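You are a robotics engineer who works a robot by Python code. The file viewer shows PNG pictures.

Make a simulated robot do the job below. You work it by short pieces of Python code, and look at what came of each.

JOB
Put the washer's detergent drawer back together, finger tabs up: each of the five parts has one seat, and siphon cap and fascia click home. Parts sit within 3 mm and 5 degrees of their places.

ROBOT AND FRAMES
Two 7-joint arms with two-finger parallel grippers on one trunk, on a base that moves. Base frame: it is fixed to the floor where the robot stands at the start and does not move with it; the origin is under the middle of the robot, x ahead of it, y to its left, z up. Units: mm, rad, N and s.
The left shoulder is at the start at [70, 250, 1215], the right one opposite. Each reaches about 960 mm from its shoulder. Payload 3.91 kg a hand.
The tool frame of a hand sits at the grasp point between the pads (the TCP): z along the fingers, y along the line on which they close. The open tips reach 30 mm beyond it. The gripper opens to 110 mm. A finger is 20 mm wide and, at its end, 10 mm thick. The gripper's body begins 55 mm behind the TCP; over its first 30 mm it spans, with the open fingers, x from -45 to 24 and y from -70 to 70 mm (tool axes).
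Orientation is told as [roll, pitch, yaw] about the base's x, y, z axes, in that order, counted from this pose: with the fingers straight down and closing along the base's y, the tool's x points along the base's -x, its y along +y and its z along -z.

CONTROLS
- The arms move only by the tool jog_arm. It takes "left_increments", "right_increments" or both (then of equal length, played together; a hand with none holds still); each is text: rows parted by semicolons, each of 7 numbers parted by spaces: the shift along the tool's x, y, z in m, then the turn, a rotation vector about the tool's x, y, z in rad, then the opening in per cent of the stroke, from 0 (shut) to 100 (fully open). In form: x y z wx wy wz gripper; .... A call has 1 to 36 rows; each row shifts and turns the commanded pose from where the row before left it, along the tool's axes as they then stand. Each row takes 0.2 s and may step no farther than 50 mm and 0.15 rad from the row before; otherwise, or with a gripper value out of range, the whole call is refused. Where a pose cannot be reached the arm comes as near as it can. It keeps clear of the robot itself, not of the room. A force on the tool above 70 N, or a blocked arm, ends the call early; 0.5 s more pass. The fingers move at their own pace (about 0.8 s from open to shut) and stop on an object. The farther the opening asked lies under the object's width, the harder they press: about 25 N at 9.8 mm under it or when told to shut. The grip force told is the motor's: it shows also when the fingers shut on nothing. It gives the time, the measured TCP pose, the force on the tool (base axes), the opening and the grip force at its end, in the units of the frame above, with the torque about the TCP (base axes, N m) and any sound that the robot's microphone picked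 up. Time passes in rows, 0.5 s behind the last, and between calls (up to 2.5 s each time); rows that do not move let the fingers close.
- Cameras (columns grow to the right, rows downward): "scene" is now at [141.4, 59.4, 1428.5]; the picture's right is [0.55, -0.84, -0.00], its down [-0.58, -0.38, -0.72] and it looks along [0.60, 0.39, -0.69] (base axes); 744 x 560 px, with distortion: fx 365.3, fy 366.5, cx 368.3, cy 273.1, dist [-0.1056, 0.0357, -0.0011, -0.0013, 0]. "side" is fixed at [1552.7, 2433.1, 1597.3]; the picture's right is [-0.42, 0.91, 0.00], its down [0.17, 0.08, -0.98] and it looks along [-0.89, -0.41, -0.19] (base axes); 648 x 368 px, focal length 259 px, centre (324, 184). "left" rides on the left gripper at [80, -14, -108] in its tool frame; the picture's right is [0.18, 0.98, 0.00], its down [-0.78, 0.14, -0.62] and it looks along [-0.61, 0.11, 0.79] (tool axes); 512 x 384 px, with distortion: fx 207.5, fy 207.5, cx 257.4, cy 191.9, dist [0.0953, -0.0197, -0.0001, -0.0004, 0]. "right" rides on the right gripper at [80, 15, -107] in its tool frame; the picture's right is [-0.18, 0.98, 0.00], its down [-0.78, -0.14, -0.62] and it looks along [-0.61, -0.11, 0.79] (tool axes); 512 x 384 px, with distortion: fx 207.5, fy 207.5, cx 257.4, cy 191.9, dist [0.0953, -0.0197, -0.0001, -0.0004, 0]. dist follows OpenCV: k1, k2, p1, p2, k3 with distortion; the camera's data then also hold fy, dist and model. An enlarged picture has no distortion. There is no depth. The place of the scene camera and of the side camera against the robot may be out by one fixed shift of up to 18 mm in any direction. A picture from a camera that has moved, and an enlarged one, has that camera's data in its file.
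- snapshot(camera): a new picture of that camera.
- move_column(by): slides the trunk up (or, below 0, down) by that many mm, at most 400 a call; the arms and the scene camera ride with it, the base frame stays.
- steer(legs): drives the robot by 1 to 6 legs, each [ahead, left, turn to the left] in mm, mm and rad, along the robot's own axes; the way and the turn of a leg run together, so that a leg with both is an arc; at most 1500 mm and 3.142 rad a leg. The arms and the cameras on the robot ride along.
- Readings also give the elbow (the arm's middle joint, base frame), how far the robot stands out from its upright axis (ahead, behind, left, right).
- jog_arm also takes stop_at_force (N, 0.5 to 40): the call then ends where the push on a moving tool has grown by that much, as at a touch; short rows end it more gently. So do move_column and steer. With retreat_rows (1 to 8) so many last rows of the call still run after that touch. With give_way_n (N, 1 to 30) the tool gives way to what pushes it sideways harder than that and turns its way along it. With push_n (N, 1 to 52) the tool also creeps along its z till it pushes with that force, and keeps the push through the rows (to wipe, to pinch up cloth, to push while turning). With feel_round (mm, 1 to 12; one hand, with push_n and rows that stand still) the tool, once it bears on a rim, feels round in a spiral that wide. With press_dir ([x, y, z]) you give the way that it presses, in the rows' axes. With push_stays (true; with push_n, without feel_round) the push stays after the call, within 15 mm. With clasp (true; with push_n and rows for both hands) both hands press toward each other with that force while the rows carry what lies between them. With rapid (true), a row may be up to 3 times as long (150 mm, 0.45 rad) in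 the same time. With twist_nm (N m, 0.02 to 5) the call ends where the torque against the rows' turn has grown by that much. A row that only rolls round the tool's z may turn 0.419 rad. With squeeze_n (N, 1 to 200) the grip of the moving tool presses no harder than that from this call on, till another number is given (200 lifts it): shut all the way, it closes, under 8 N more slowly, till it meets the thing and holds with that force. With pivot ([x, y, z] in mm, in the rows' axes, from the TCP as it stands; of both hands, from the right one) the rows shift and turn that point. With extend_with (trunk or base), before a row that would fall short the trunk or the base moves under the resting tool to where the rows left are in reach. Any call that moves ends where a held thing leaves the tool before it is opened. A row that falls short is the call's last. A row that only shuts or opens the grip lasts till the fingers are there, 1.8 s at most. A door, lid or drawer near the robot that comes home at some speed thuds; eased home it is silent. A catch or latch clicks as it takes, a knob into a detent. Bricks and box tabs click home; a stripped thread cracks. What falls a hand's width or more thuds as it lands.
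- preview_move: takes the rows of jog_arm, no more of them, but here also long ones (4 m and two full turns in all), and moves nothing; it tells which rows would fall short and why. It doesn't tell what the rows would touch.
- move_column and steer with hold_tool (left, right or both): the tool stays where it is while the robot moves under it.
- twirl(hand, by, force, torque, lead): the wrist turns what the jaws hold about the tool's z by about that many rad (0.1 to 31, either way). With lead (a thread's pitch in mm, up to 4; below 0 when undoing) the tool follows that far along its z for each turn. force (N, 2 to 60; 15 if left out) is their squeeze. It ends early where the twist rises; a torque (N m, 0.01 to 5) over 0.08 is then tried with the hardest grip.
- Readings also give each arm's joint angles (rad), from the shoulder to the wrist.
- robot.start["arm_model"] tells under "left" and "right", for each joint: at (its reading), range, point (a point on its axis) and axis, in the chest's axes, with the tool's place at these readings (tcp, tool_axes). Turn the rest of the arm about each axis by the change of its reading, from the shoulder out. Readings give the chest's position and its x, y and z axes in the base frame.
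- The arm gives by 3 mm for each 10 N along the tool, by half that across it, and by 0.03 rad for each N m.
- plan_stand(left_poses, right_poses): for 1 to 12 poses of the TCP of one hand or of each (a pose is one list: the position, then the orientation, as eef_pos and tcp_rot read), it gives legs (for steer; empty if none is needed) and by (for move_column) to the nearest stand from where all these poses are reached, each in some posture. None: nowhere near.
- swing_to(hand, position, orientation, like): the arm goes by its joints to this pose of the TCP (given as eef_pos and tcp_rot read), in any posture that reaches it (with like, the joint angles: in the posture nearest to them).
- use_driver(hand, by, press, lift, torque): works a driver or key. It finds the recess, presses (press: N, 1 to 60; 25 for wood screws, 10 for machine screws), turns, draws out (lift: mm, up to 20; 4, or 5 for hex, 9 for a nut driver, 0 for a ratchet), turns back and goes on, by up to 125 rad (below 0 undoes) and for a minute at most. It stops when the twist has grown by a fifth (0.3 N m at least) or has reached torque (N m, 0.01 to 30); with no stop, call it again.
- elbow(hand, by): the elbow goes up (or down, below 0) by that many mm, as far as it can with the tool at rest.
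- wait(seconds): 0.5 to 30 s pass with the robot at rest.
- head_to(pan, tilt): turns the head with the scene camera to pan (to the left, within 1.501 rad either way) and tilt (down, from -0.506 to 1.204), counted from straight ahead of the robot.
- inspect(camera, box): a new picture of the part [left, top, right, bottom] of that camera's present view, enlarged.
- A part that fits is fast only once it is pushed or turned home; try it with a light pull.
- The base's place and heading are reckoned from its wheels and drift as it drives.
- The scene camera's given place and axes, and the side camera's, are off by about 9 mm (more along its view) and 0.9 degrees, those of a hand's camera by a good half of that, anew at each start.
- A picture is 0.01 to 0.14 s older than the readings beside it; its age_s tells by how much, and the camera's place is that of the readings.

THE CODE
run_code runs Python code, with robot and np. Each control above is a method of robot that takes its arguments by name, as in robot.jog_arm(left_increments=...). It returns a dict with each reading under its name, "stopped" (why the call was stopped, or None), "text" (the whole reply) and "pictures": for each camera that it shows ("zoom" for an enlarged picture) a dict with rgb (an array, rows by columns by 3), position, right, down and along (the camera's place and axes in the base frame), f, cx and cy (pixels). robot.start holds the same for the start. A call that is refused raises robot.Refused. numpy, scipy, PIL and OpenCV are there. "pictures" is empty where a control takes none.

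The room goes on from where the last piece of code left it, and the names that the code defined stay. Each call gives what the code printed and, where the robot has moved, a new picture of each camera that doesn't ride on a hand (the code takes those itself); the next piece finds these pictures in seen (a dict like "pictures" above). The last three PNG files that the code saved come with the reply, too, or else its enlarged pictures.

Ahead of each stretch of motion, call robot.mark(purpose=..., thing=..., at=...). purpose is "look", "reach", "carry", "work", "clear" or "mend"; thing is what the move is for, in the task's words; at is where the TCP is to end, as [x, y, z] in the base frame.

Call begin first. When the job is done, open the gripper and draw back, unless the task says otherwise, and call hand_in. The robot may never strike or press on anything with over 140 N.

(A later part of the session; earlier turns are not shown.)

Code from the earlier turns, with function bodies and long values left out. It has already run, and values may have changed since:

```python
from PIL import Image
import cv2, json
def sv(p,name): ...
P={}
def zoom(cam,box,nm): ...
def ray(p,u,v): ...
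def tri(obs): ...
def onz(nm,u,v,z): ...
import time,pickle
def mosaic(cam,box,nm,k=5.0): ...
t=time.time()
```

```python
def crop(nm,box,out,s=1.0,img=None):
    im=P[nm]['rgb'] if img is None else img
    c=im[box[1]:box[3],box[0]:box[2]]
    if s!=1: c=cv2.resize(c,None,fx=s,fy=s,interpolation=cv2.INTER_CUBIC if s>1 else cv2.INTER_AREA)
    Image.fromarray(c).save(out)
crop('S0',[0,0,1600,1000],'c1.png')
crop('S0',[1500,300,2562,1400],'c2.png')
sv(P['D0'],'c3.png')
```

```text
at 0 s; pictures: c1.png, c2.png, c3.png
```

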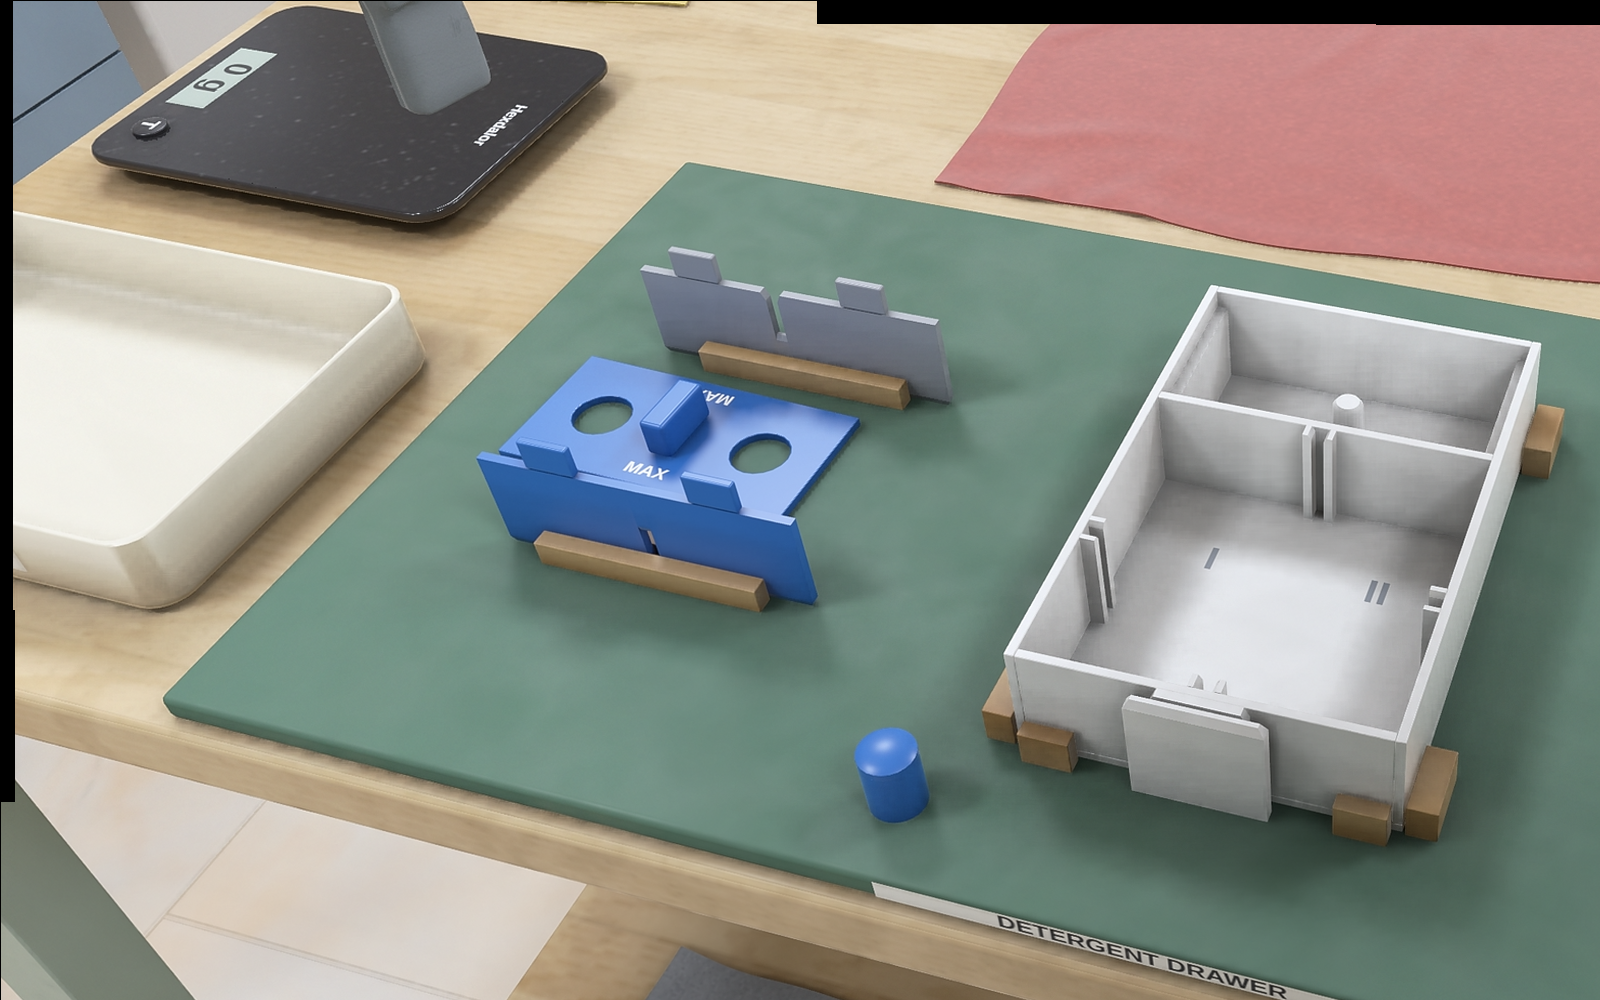

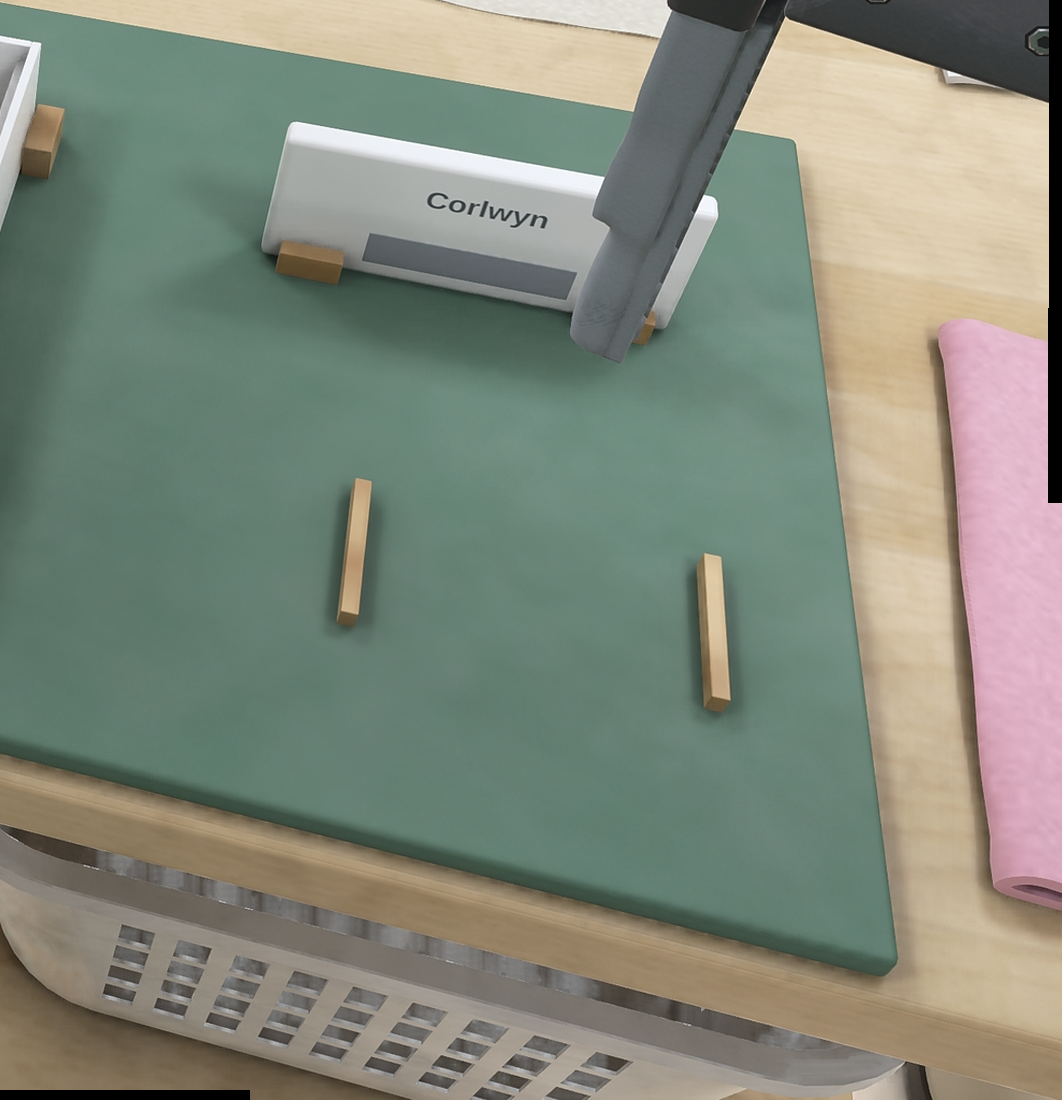

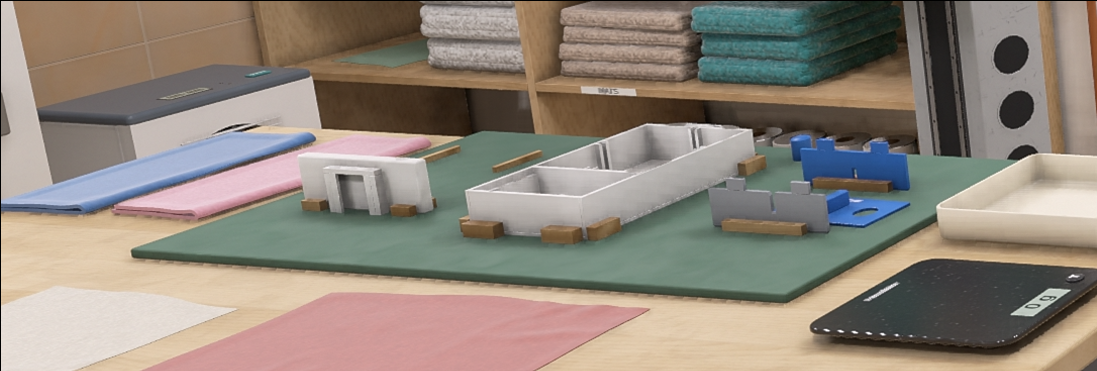

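```python
from scipy.optimize import least_squares
from scipy.spatial.transform import Rotation as Rot
r=robot.snapshot(camera='right');print(r['text'])
OBS={
'FL':dict(S0=(1004,653),L0=(865,441),D0=(752,129)),
'FR':dict(S0=(1409,734),L0=(493,483),R0=(997,531),D0=(645,124)),
'BL':dict(S0=(1211,286),L0=(1008,875),R0=(1403,850),D0=(582,197)),
'BR':dict(S0=(1541,343),R0=(1030,968),D0=(465,190)),
'pipe':dict(S0=(1349,401),L0=(851,806),R0=(1183,825)),
'I':dict(S0=(1212,558),L0=(884,636),R0=(1238,613)),
'mFL':dict(S0=(162,700),L0=(1735,86)),
'mBL':dict(S0=(687,161),L0=(1608,879),D0=(787,296)),
'mFR':dict(S0=(2397,1266),R0=(118,690),D0=(480,131)),
'mBR':dict(S0=(2296,439),D0=(131,251)),
'labL':dict(S0=(872,882),L0=(912,191)),
'labR':dict(R0=(824,341),L0=(401,259)),
'lidBL':dict(S0=(592,356),L0=(1550,653)),'lidBR':dict(S0=(860,418),L0=(1265,670)),
'holeL':dict(S0=(602,415),L0=(1496,593)),'holeR':dict(S0=(760,453),L0=(1324,604)),
'bTL':dict(S0=(1869,533),R0=(677,969),L0=(297,831)),'bTR':dict(S0=(2077,572),R0=(525,1022)),
'bBL':dict(S0=(1862,560),R0=(669,951)),'bBR':dict(S0=(2067,599),R0=(519,1003)),
's1':dict(S0=(1856,778),R0=(591,785),L0=(304,612)),'s2':dict(S0=(1872,780),R0=(580,788),L0=(291,613)),
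's3':dict(S0=(1838,911),R0=(553,677),L0=(215,491)),'s4':dict(S0=(1858,914),R0=(540,682),L0=(202,493)),
'red':dict(S0=(935,181),L0=(1388,923),D0=(649,309)),
}
LEV=[['FL','FR','BL','BR'],['mFL','mBL','mFR','mBR'],['lidBL','lidBR','holeL','holeR'],['bTL','bTR'],['bBL','bBR'],['s1','s2','s3','s4'],['labL','labR']]
def Rc(p): return np.array([p['right'],p['down'],p['along']],float).T
def projRT(p,R,o,X):
    c=(np.atleast_2d(X)-o)@R
    return np.c_[p['cx']+p['f']*c[:,0]/c[:,2],p['cy']+p['f']*c[:,1]/c[:,2]]
cams=['S0','L0','R0','D0'];names=list(OBS)
X0=np.array([tri([(c,*uv) for c,uv in OBS[n].items()])[0] for n in names])
def unp(x):
    C={c:(Rot.from_rotvec(x[6*i+3:6*i+6]).as_matrix()@Rc(P[c]),P[c]['position']+x[6*i:6*i+3]) for i,c in enumerate(cams)}
    return C,dict(zip(names,x[24:].reshape(-1,3)))
def res(x):
    C,X=unp(x);r=[]
    for n in names:
        for c,uv in OBS[n].items(): r+=list((projRT(P[c],*C[c],X[n])[0]-uv)/1.0)
    for g in LEV:
        z=np.array([X[n][2] for n in g]);r+=list((z-z.mean())/0.2)
    for i,c in enumerate(cams):
        s=(10,0.01) if c[0] in 'SD' else (3,0.005)
        r+=list(x[6*i:6*i+3]/s[0])+list(x[6*i+3:6*i+6]/s[1])
    return np.array(r)
s=least_squares(res,np.r_[np.zeros(24),X0.ravel()],loss='soft_l1',x_scale='jac')
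C,X=unp(s.x);print(s.cost,s.x[:24].reshape(4,6)*[1,1,1,1000,1000,1000])
for n in names: print(n,X[n],[np.round(projRT(P[c],*C[c],X[n])[0]-uv,1).tolist() for c,uv in OBS[n].items()])
for a,b in[('FL','FR'),('BL','BR'),('BL','FL'),('BR','FR'),('mFL','mFR'),('mBL','mFL')]:
    d=X[a]-X[b];print(a,b,np.linalg.norm(d),np.degrees(np.arctan2(d[1],d[0])))
```

```text
taken
110.79944625640871 [[ 11.08   4.61  -2.97 -11.38  14.42  -1.42]
 [  1.48  -0.19   0.44   7.18  -0.05   6.84]
 [ -4.74   0.03  -0.73   7.97   9.94   4.89]
 [  7.48  -2.49   7.17   0.89   1.31  -3.44]]
FL [454.   400.39 945.02] [[0.5, -0.3], [0.6, -1.2], [-0.9, -0.1]]
FR [497.65 259.5  944.96] [[-1.5, 7.2], [-0.8, 0.9], [0.3, 2.4], [0.6, -0.3]]
BL [670.57 466.52 945.  ] [[0.2, -0.4], [-0.2, -0.5], [0.3, -0.2], [-0.4, 0.6]]
BR [713.44 325.48 945.02] [[0.1, 1.0], [0.3, 0.9], [0.3, 0.7]]
pipe [654.67 384.45 927.32] [[-0.5, 1.0], [-0.2, 0.5], [0.0, 0.5]]
I [568.6  395.08 900.02] [[-0.0, -0.0], [-0.0, 0.1], [-0.0, -0.1]]
mFL [290.94 689.68 894.08] [[0.2, 0.4], [0.2, 0.2]]
mBL [663.09 805.17 894.01] [[-0.4, -0.0], [0.0, 0.1], [-0.8, -1.2]]
mFR [523.38 -71.81 894.04] [[-0.2, -0.1], [-0.7, 0.6], [3.8, 0.0]]
mBR [895.51  41.15 894.09] [[-0.4, 0.7], [-1.4, -0.4]]
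labL [377.75 405.2  892.66] [[-0.8, 0.1], [-0.6, 0.5]]
labR [436.63 213.88 892.72] [[-0.1, 0.3], [0.3, -0.4]]
lidBL [520.12 710.65 899.93] [[0.1, -0.4], [-0.0, -0.4]]
lidBR [554.8  577.07 899.92] [[-0.3, -0.0], [-0.3, 0.2]]
holeL [493.95 673.8  899.94] [[0.3, 0.0], [0.2, -0.1]]
holeR [514.01 596.69 899.95] [[0.2, 0.1], [0.2, -0.1]]
bTL [661.59 152.84 968.39] [[29.7, -2.9], [0.2, -1.0], [0.6, -24.3]]
bTR [679.02  87.65 968.34] [[16.2, -0.4], [2.8, -5.8]]
bBL [705.63 170.96 906.99] [[0.0, -0.7], [-0.3, -0.7]]
bBR [728.69  94.89 906.99] [[-0.1, 0.2], [-0.0, 0.3]]
s1 [603.43 131.67 901.32] [[-0.2, -0.1], [-0.2, -0.6], [-0.2, 0.8]]
s2 [604.68 126.23 901.43] [[-0.6, 1.9], [-1.2, 0.6], [0.8, 0.4]]
s3 [546.15 114.98 901.29] [[0.8, -1.1], [0.4, -1.7], [-0.2, -0.1]]
s4 [548.21 109.09 901.3 ] [[-0.6, -0.4], [-0.5, 0.0], [-0.4, 0.0]]
red [730.35 693.2  885.01] [[0.3, -0.1], [-0.1, 0.2], [1.3, 0.2]]
FL FR 147.49850403198863 107.21330695397297
BL BR 147.40765763579014 106.90823556568313
BL FL 226.44502992120206 16.979159963393776
BR FR 225.65981310126844 17.001939121671942
mFL mFR 796.1691232133008 106.974209507978
mBL mFL 389.65200479222875 17.241945984028128
at 0 s; pictures: none, as the robot has not moved
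```

```python
del OBS['bTL']['L0'];OBS['FR']['S0']=(1408,741)
s=least_squares(res,s.x,loss='soft_l1',x_scale='jac')
C,X=unp(s.x);print(s.cost,s.x[:24].reshape(4,6)*[1,1,1,1000,1000,1000])
for c in cams: P[c]['R'],P[c]['o']=C[c]
ctr=np.mean([X[k] for k in('FL','FR','BL','BR')],axis=0);zm=X['mFL'][2];print(ctr,zm)
def Rz(a): return Rot.from_euler('z',a).as_matrix()
d=X['BL']+X['BR']-X['FL']-X['FR'];yaw=np.arctan2(d[1],d[0]);O=np.r_[ctr[:2],zm];print(np.degrees(yaw))
def toD(x): return (np.asarray(x)-O)@Rz(yaw)
def frD(x): return np.asarray(x,float)@Rz(yaw).T+O
def ray(p,u,v):
    R=p.get('R',None);R=Rc(p) if R is None else R;o=p.get('o',np.array(p['position'],float))
    d=R@np.array([(u-p['cx'])/p['f'],(v-p['cy'])/p['f'],1]);return o,d/np.linalg.norm(d)
for n in names: print(n,toD(X[n]))
crop('S0',[460,230,980,630],'c1.png',3)
crop('L0',[1140,400,1590,800],'c2.png',3)
crop('R0',[980,290,1480,880],'c3.png',2)
```

```text
25.28699861895938 [[ 12.36   3.73  -3.14 -11.04  15.22  -0.65]
 [  1.42   0.19   0.29   5.45  -0.9    6.58]
 [ -4.63  -0.21  -0.54   6.92   9.04   4.96]
 [  7.47  -3.37   6.94   1.     1.43  -3.31]]
[584.37 362.51 944.82] 893.8845417863233
17.01492934484442
FL [-113.22   73.75   50.95]
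FR [-112.97  -73.75   50.91]
BL [113.23  73.68  50.94]
BR [112.97 -73.68  50.96]
pipe [73.97 -0.21 33.37]
I [-5.21 35.12  5.96]
mFL [-184.63  398.14    0.  ]
mBL [204.84 399.67  -0.07]
mFR [-184.81 -398.1    -0.04]
mBR [ 203.64 -398.48    0.  ]
labL [-184.86  100.67   -1.22]
labR [-184.55  -99.68   -1.15]
lidBL [ 40.65 351.2    5.77]
lidBR [ 34.82 213.3    5.76]
holeL [  4.87 323.62   5.79]
holeR [  1.54 244.01   5.79]
bTL [  64.33 -219.38   23.81]
bTR [  64.48 -299.27   23.82]
bBL [  62.79 -219.29   10.6 ]
bBR [  62.61 -299.16   10.6 ]
s1 [ -49.33 -226.9     7.9 ]
s2 [ -49.59 -232.43    8.02]
s3 [-108.88 -226.19    7.87]
s4 [-108.64 -232.38    7.89]
red [236.45 272.96  -9.04]
at 0 s; pictures: c1.png, c2.png, c3.png
```

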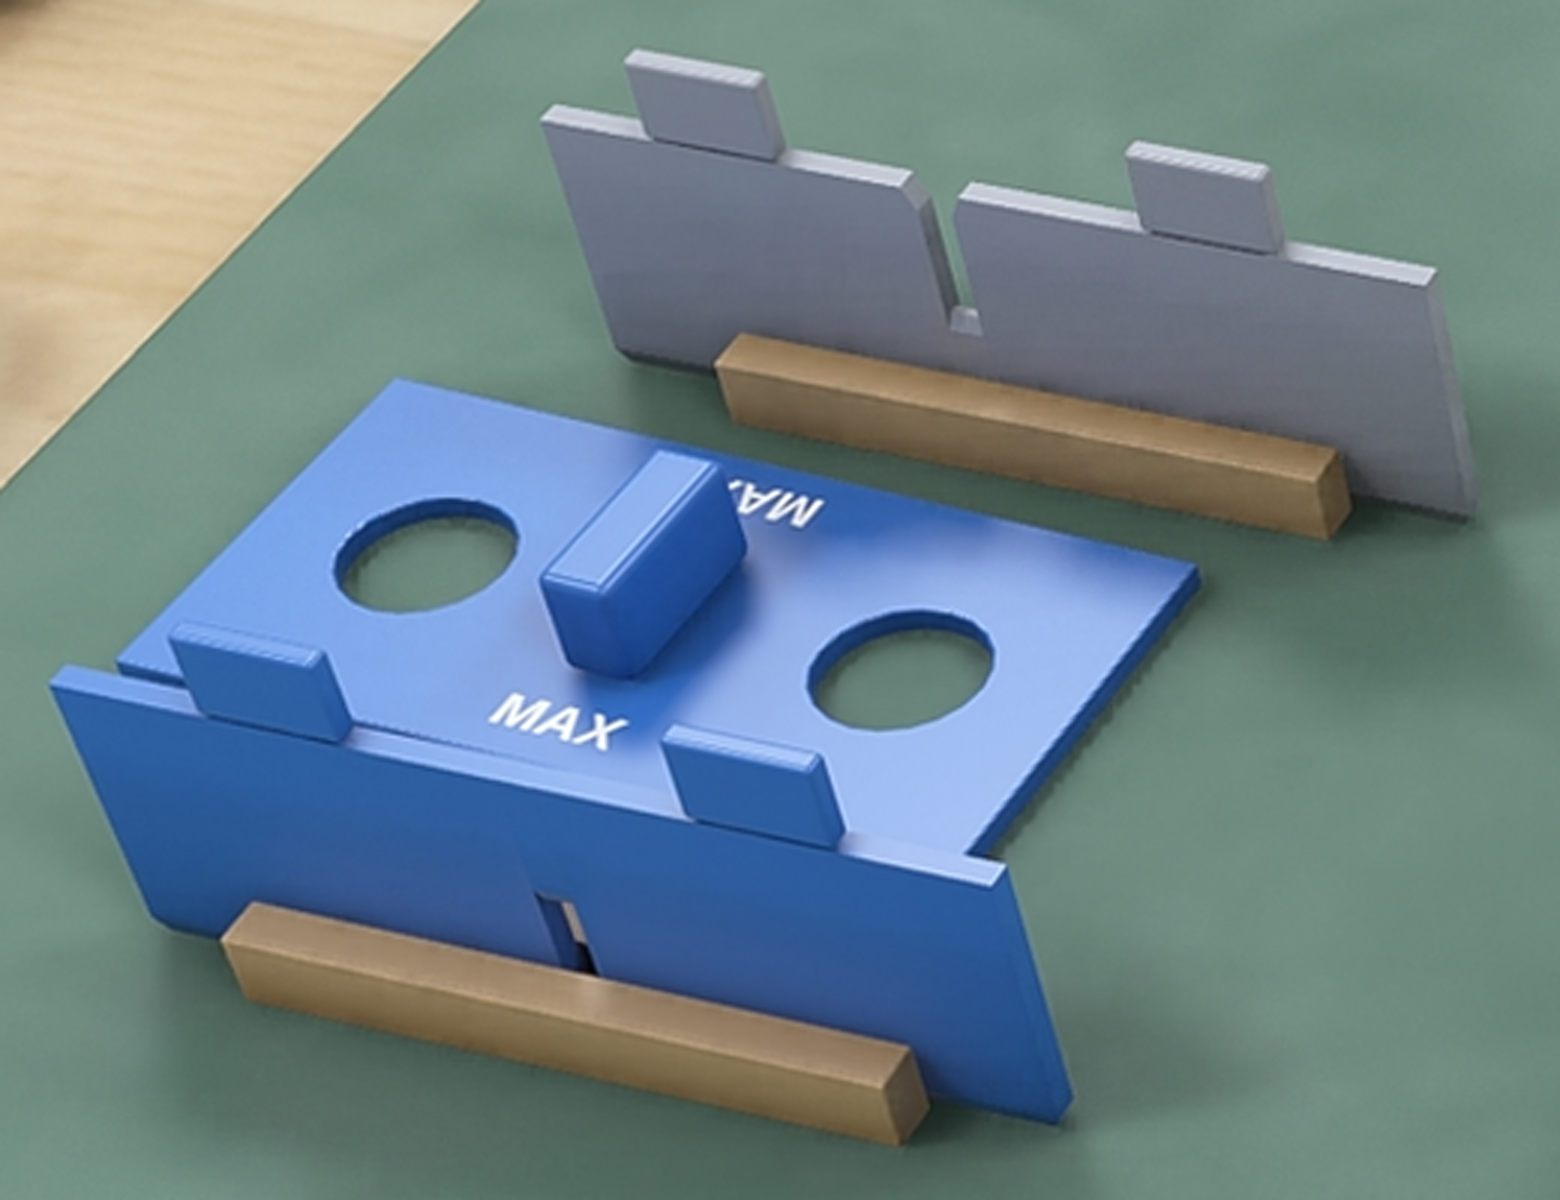

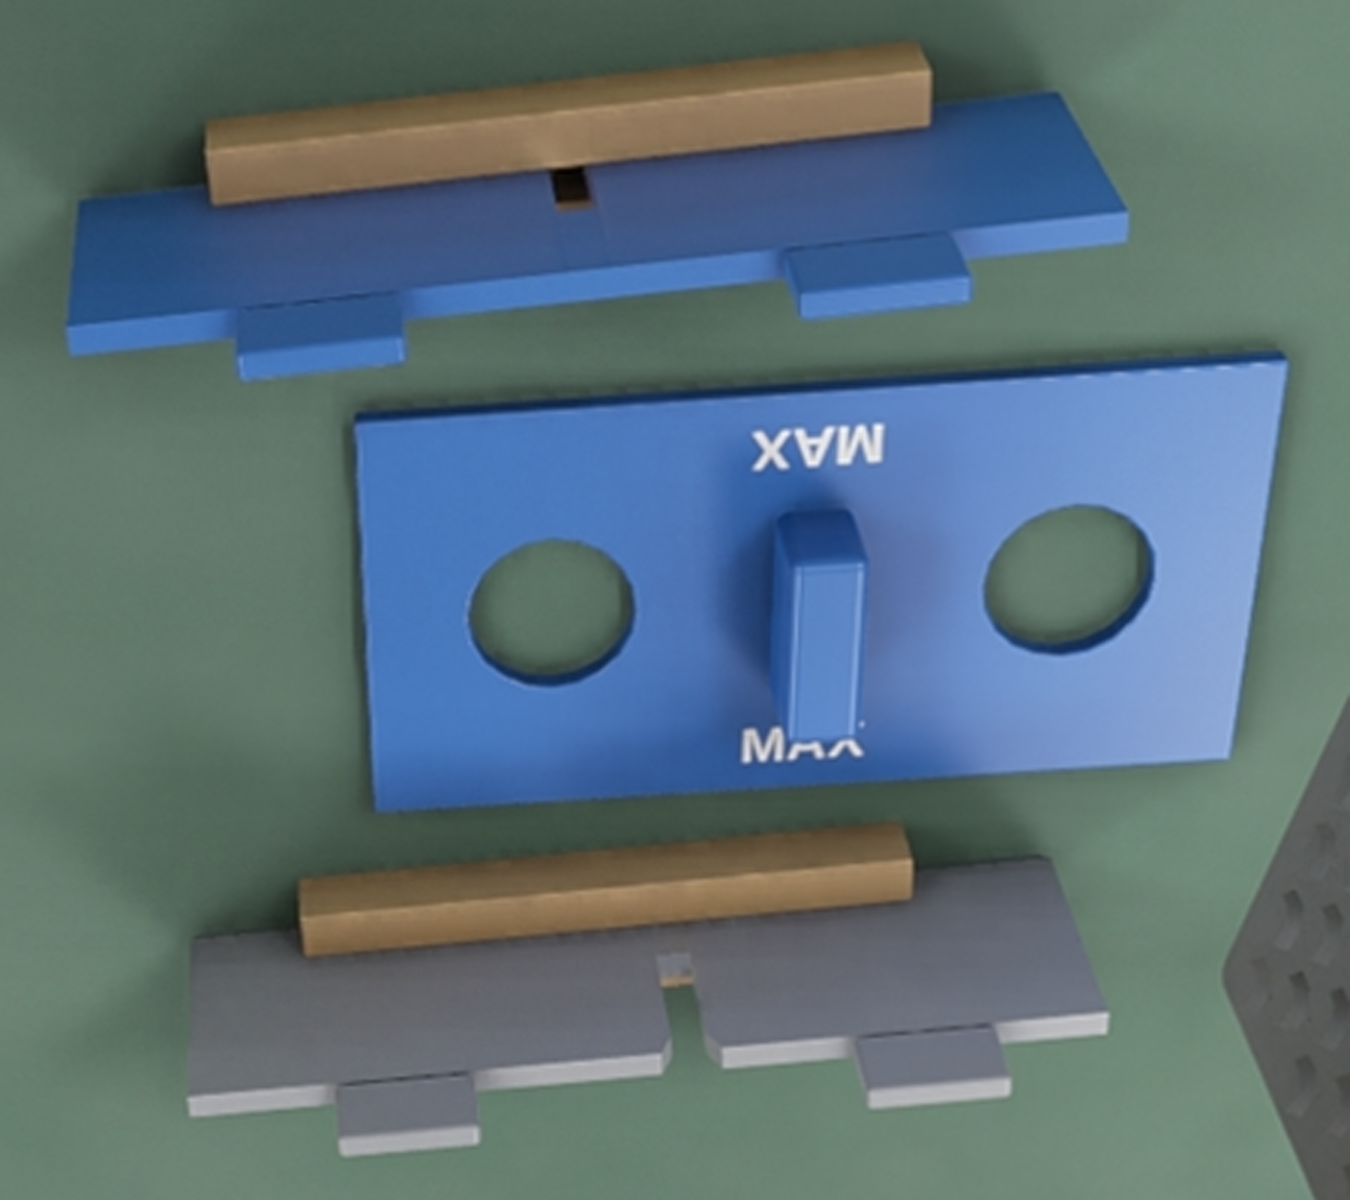

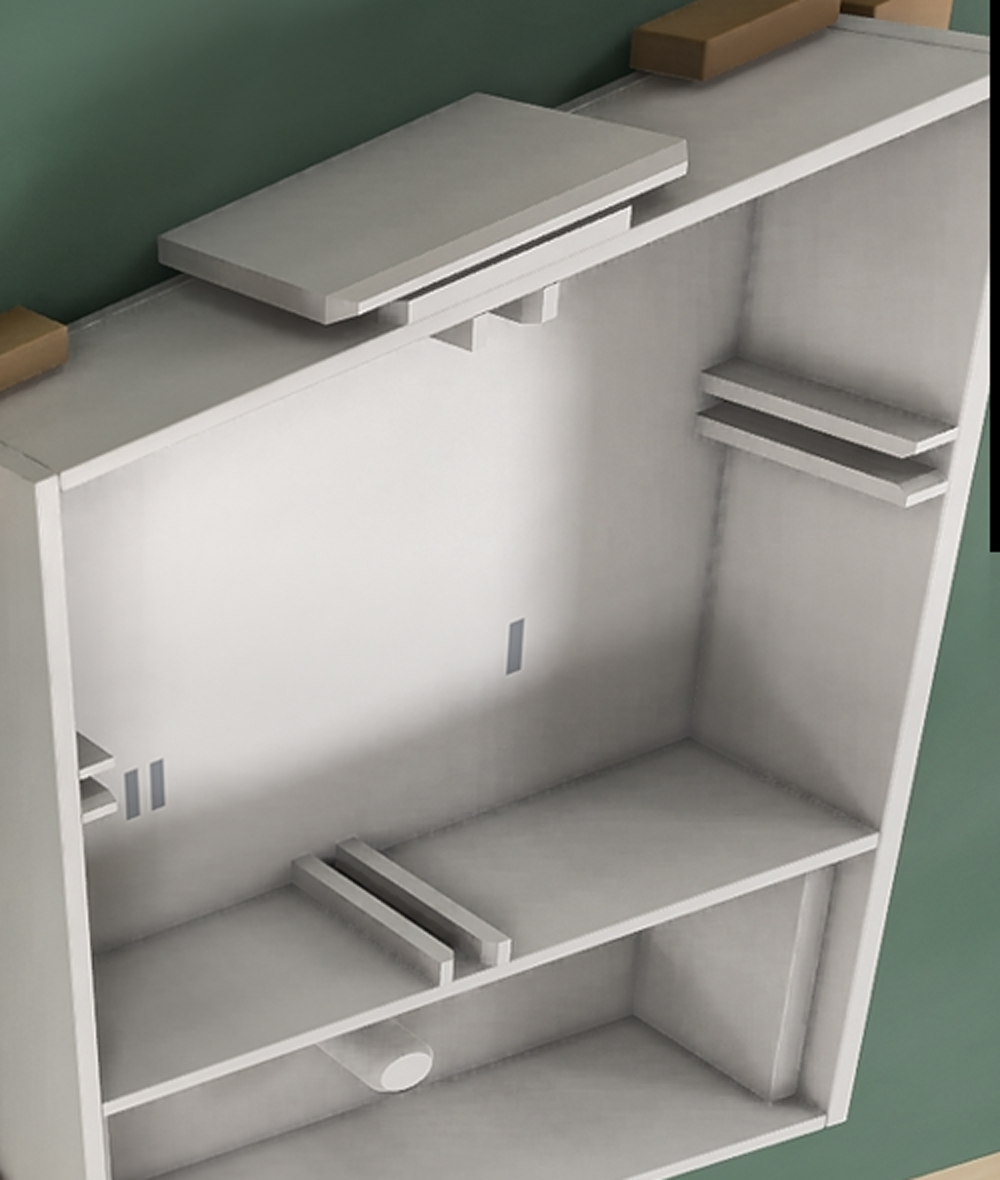

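```python
S=lambda u,v:('S0',460+(u+.5)/3-.5,230+(v+.5)/3-.5)
L=lambda u,v:('L0',1140+(u+.5)/3-.5,400+(v+.5)/3-.5)
Rr=lambda u,v:('R0',980+(u+.5)/2-.5,290+(v+.5)/2-.5)
def T(n,*o):
    x,e=tri(o);print(n,toD(x),e);return x
T('greyTL',S(540,121),L(1109,1012));T('greyTR',S(1423,286),L(188,1098))
T('greyTLb',S(554,103),L(1108,1032));T('greyTRb',S(1436,267),L(190,1116))
T('g slot',S(950,330),L(692,953));T('g slot',S(984,336),L(657,955))
T('gtab',S(624,63),L(1011,1076));T('gtab',S(1262,181),L(340,1139))
T('blueTL',S(49,686),L(1128,210));T('blueTR',S(992,887),L(67,324))
T('blueTLb',S(66,665),L(1127,240));T('blueTRb',S(1007,863),L(70,355))
T('btab',S(166,637),L(970,276));T('btab',S(812,772),L(238,355))
T('bbot',S(1060,1124),L(80,199))
T('lidFL',S(116,660),L(1287,360))
T('lidtab',S(553,571),L(855,566));T('lidtab',S(712,461),L(793,738))
T('rack',S(221,940),L(932,69));T('rack',S(884,1087),L(206,151))
T('midwall L front',('S0',1158,398),Rr(879,833),('L0',959,754))
T('midwall R front',('S0',1490,460),Rr(103,1103))
T('midwall L back',('S0',1162,392),Rr(877,846),('L0',961,761))
T('Tplate bot L',('S0',1131,787),Rr(478,93),('L0',775,387))
T('Tplate bot R',('S0',1268,821),Rr(159,237),('L0',655,401))
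T('cap top',('S0',886,751),('L0',933,310))
crop('S0',[980,270,1580,860],'c1.png',2.5)
crop('L0',[480,240,1060,900],'c2.png',2.5)
```

```text
greyTL [ 56.62 323.23  48.37] [0.1, 0.1]
greyTR [ 56.74 180.34  48.36] [0.3, 0.3]
greyTLb [ 60.33 323.12  48.89] [0.1, 0.1]
greyTRb [ 60.41 180.13  48.76] [0.1, 0.1]
g slot [ 57.16 262.32  22.06] [0.0, 0.0]
g slot [ 56.95 256.61  22.2 ] [0.1, 0.1]
gtab [ 56.84 305.53  61.91] [0.1, 0.1]
gtab [ 57.68 203.76  61.18] [0.0, 0.0]
blueTL [-72.97 317.96  48.43] [0.2, 0.2]
blueTR [-72.78 180.06  48.07] [0.0, 0.0]
blueTLb [-69.02 317.99  48.73] [0.1, 0.1]
blueTRb [-68.74 179.91  48.68] [0.1, 0.1]
btab [-72.72 295.22  62.42] [0.3, 0.3]
btab [-72.03 202.54  61.55] [0.1, 0.1]
bbot [-72.43 180.3    4.22] [0.3, 0.3]
lidFL [-28.84 353.27   6.82] [0.0, 0.0]
lidtab [-11.75 287.24  24.99] [0.3, 0.3]
lidtab [ 16.64 278.2   24.94] [0.1, 0.1]
rack [-81.15 298.83  14.24] [0.1, 0.1]
rack [-80.94 199.37  14.07] [0.1, 0.1]
midwall L front [35.02 69.6  50.86] [0.5, 0.3, 0.3]
midwall R front [ 36.35 -68.9   49.51] [0.1, 0.1]
midwall L back [38.66 69.51 51.01] [0.2, 0.3, 0.5]
Tplate bot L [-122.83   25.92    2.56] [0.5, 0.5, 0.2]
Tplate bot R [-122.57  -25.95    1.52] [0.1, 0.0, 0.1]
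cap top [-150.47  105.71   29.17] [0.1, 0.1]
at 0 s; pictures: c1.png, c2.png
```

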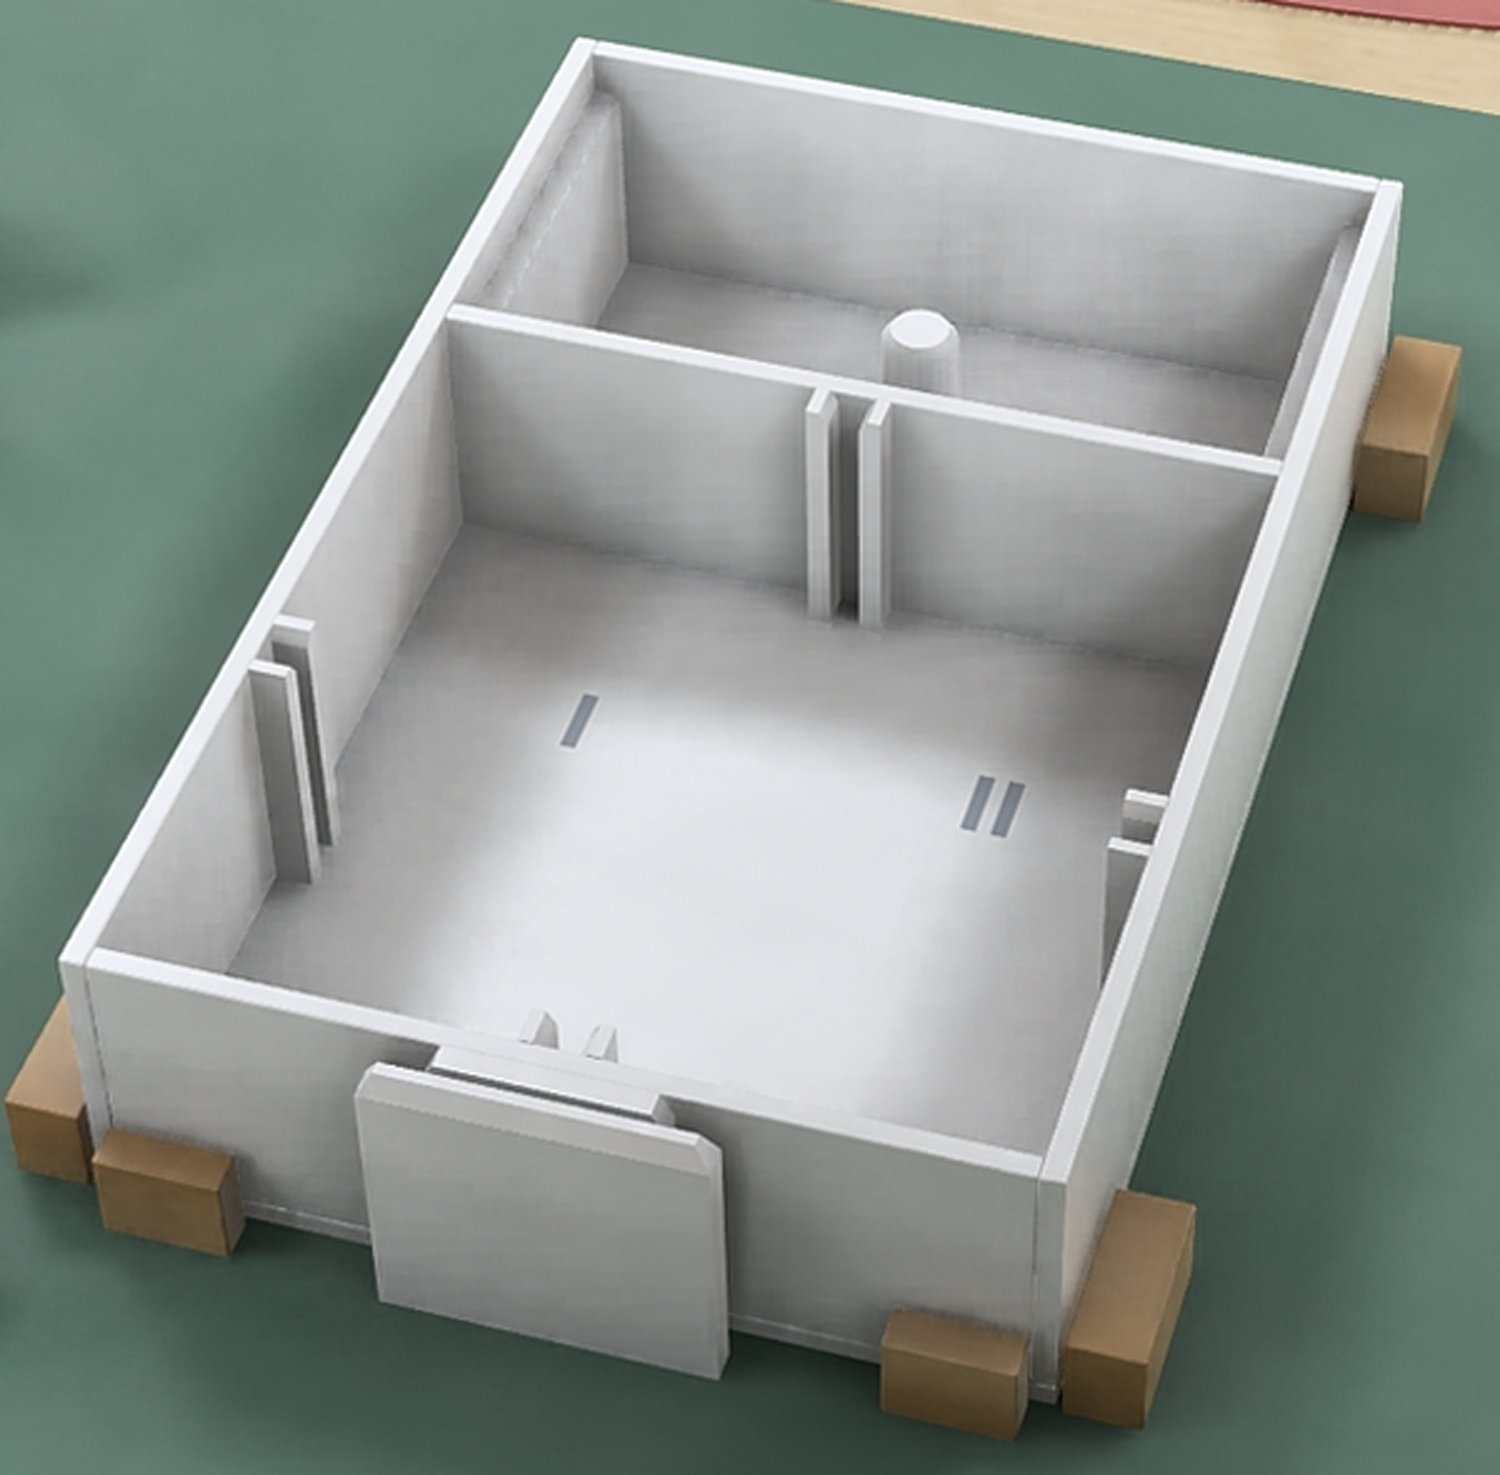

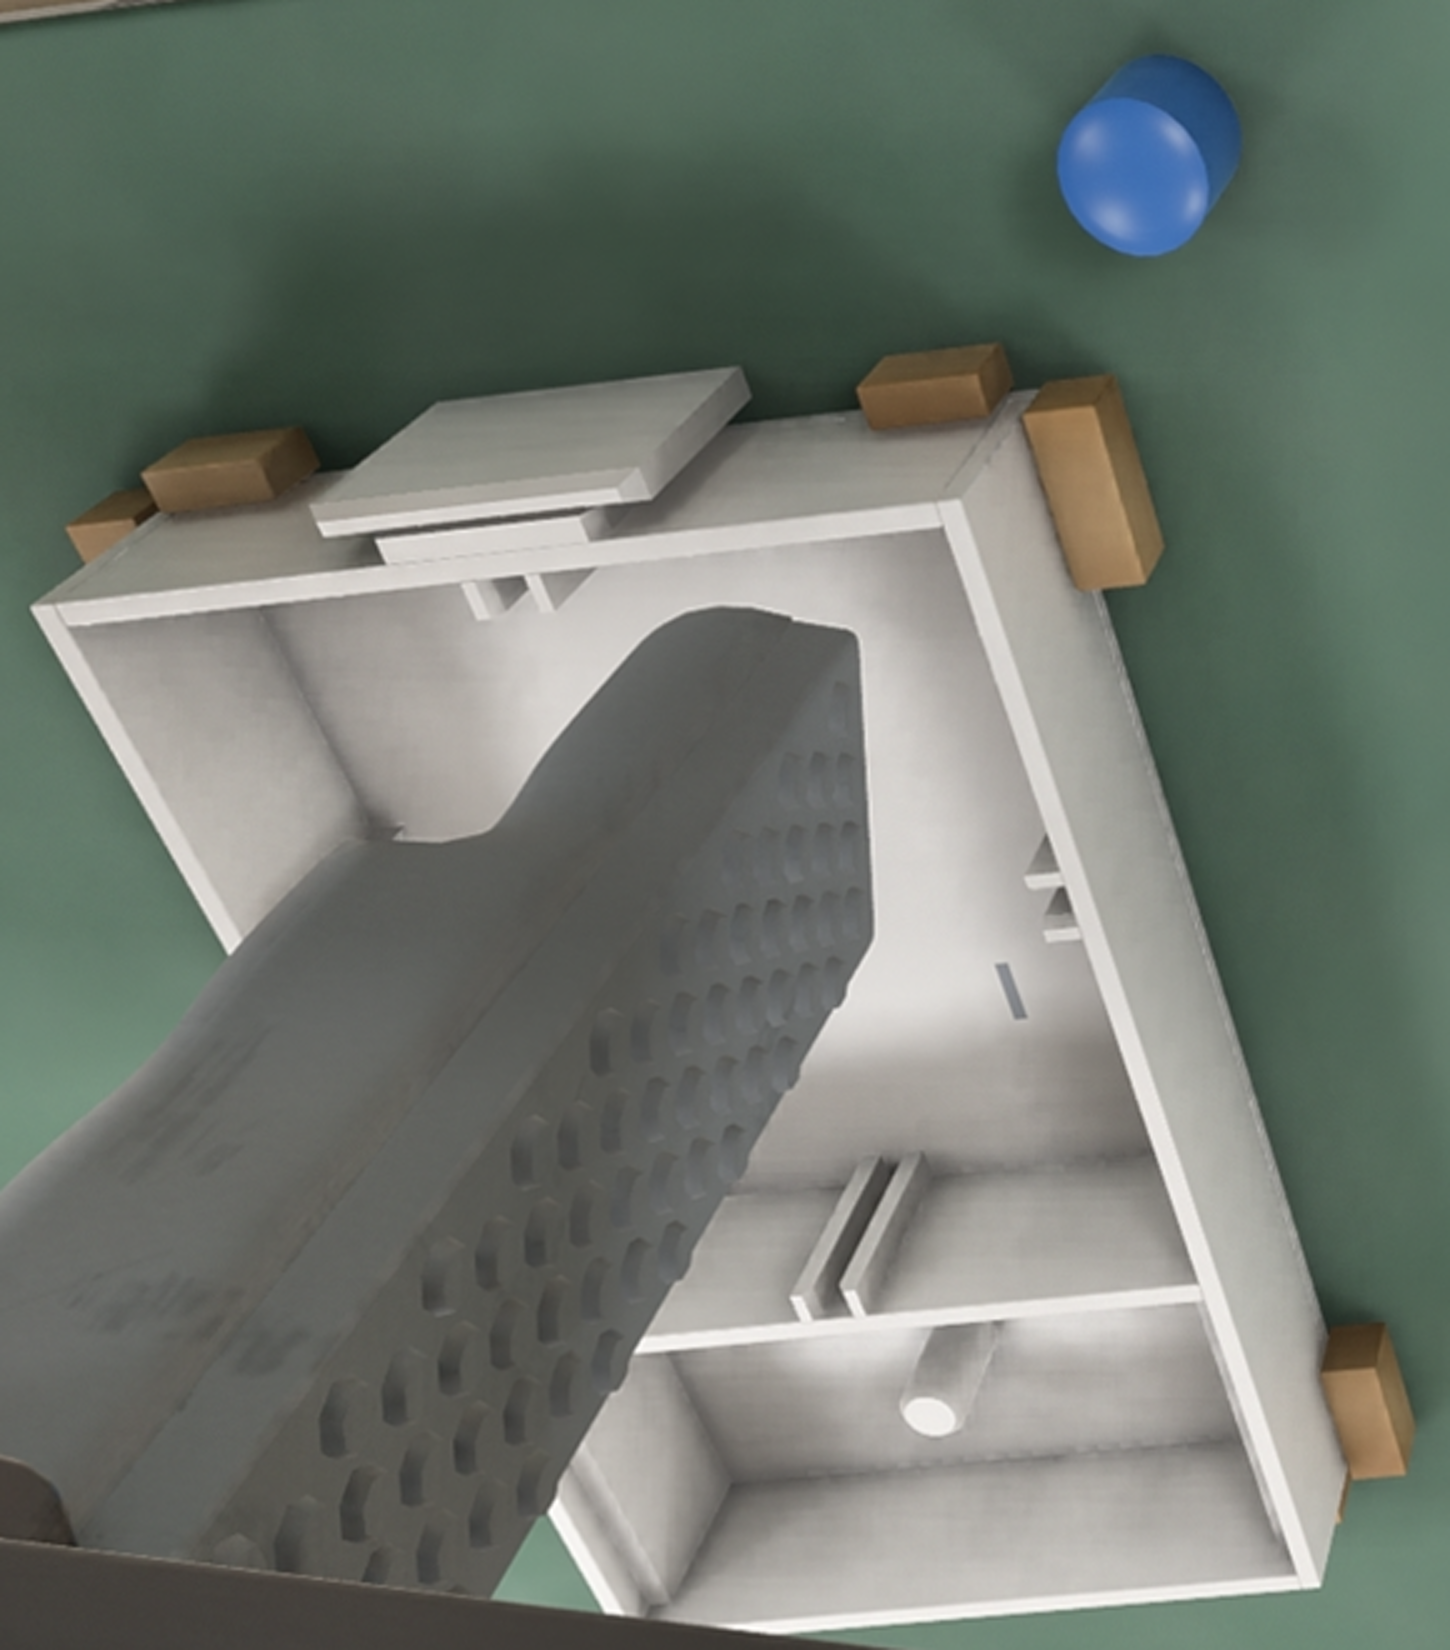

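```python
S2=lambda u,v:('S0',980+(u+.5)/2.5-.5,270+(v+.5)/2.5-.5)
L2=lambda u,v:('L0',480+(u+.5)/2.5-.5,240+(v+.5)/2.5-.5)
T('left rib front top tip',S2(286,678),L2(1025,879),Rr(916,441))
T('left rib back top tip',S2(314,622),L2(1046,941),Rr(906,505))
T('left rib front bot',S2(311,884),Rr(703,371))
T('right rib front',S2(1108,846),Rr(114,757))
T('right rib back',S2(1127,789),Rr(117,810))
T('mid rib L',S2(807,410),L2(850,1291),Rr(511,939))
T('mid rib R',S2(881,424),L2(791,1297),Rr(440,963))
T('T top L',S2(373,1071),L2(620,487),Rr(687,161))
T('T top R',S2(696,1146),L2(321,524),Rr(358,305))
T('T sh L',S2(355,1098),L2(640,466),Rr(684,139))
T('T sh R',S2(713,1178),L2(310,505),Rr(325,295))
T('T sh R back',S2(722,1151),Rr(328,324))
T('neck L',S2(430,1064),L2(581,515),Rr(631,206))
T('neck R',S2(652,1116),L2(375,539),Rr(409,304))
R0t=np.diag([-1.,1,-1])
def Rtool(rpy): return Rot.from_euler('xyz',rpy).as_matrix()@R0t
Rt=Rtool(robot.start['left_tcp_rot']);pt=np.array(robot.start['left_eef_pos'])
print('given mount',(P['L0']['position']-pt)@Rt,'BA',(P['L0']['o']-pt)@Rt)
for uv,y in [((823,493),-55.1),((830,614),-55.1),((1598,623),55.1),((1547,726),55.1)]:
    o,d=ray(P['L0'],*uv);o=(o-pt)@Rt;d=d@Rt
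    print(o+d*(30-o[2])/d[2],o+d*(y-o[1])/d[1])
sv(mosaic('left',[60,120,440,300],'LG',4),'c1.png')
```

```text
left rib front top tip [-51.16  63.79  51.21] [0.3, 0.5, 0.3]
left rib back top tip [-39.25  63.78  51.65] [0.3, 0.2, 0.3]
left rib front bot [-50.62  64.72   4.81] [0.0, 0.0]
right rib front [-50.27 -63.43  50.35] [0.1, 0.1]
right rib back [-37.39 -63.08  49.56] [0.0, 0.0]
mid rib L [28.22  5.8  52.  ] [0.3, 0.1, 0.3]
mid rib R [29.08 -6.15 51.01] [0.3, 0.1, 0.3]
T top L [-121.12   23.58   51.23] [0.1, 0.1, 0.1]
T top R [-120.81  -23.38   50.85] [0.3, 0.1, 0.2]
T sh L [-122.79   25.86   47.05] [0.3, 0.2, 0.1]
T sh R [-122.71  -26.1    47.03] [0.2, 0.2, 0.1]
T sh R back [-117.69  -25.77   47.09] [0.3, 0.3]
neck L [-117.7    16.2    51.31] [0.3, 0.1, 0.3]
neck R [-117.69  -16.1    51.37] [0.4, 0.1, 0.4]
given mount [  80.31  -14.51 -108.11] BA [  78.9   -14.33 -108.4 ]
[ 10.59 -57.36  30.  ] [ 14.17 -55.1   22.74]
[ -8.99 -57.23  30.  ] [ -4.62 -55.1   23.12]
[10.63 58.04 30.  ] [13.41 55.1  24.37]
[-9.17 57.63 30.  ] [-6.07 55.1  25.12]
LG 12 (845, 1579, 3) f 830.0 spread [0. 0. 0.]
at 0 s; pictures: c1.png
```

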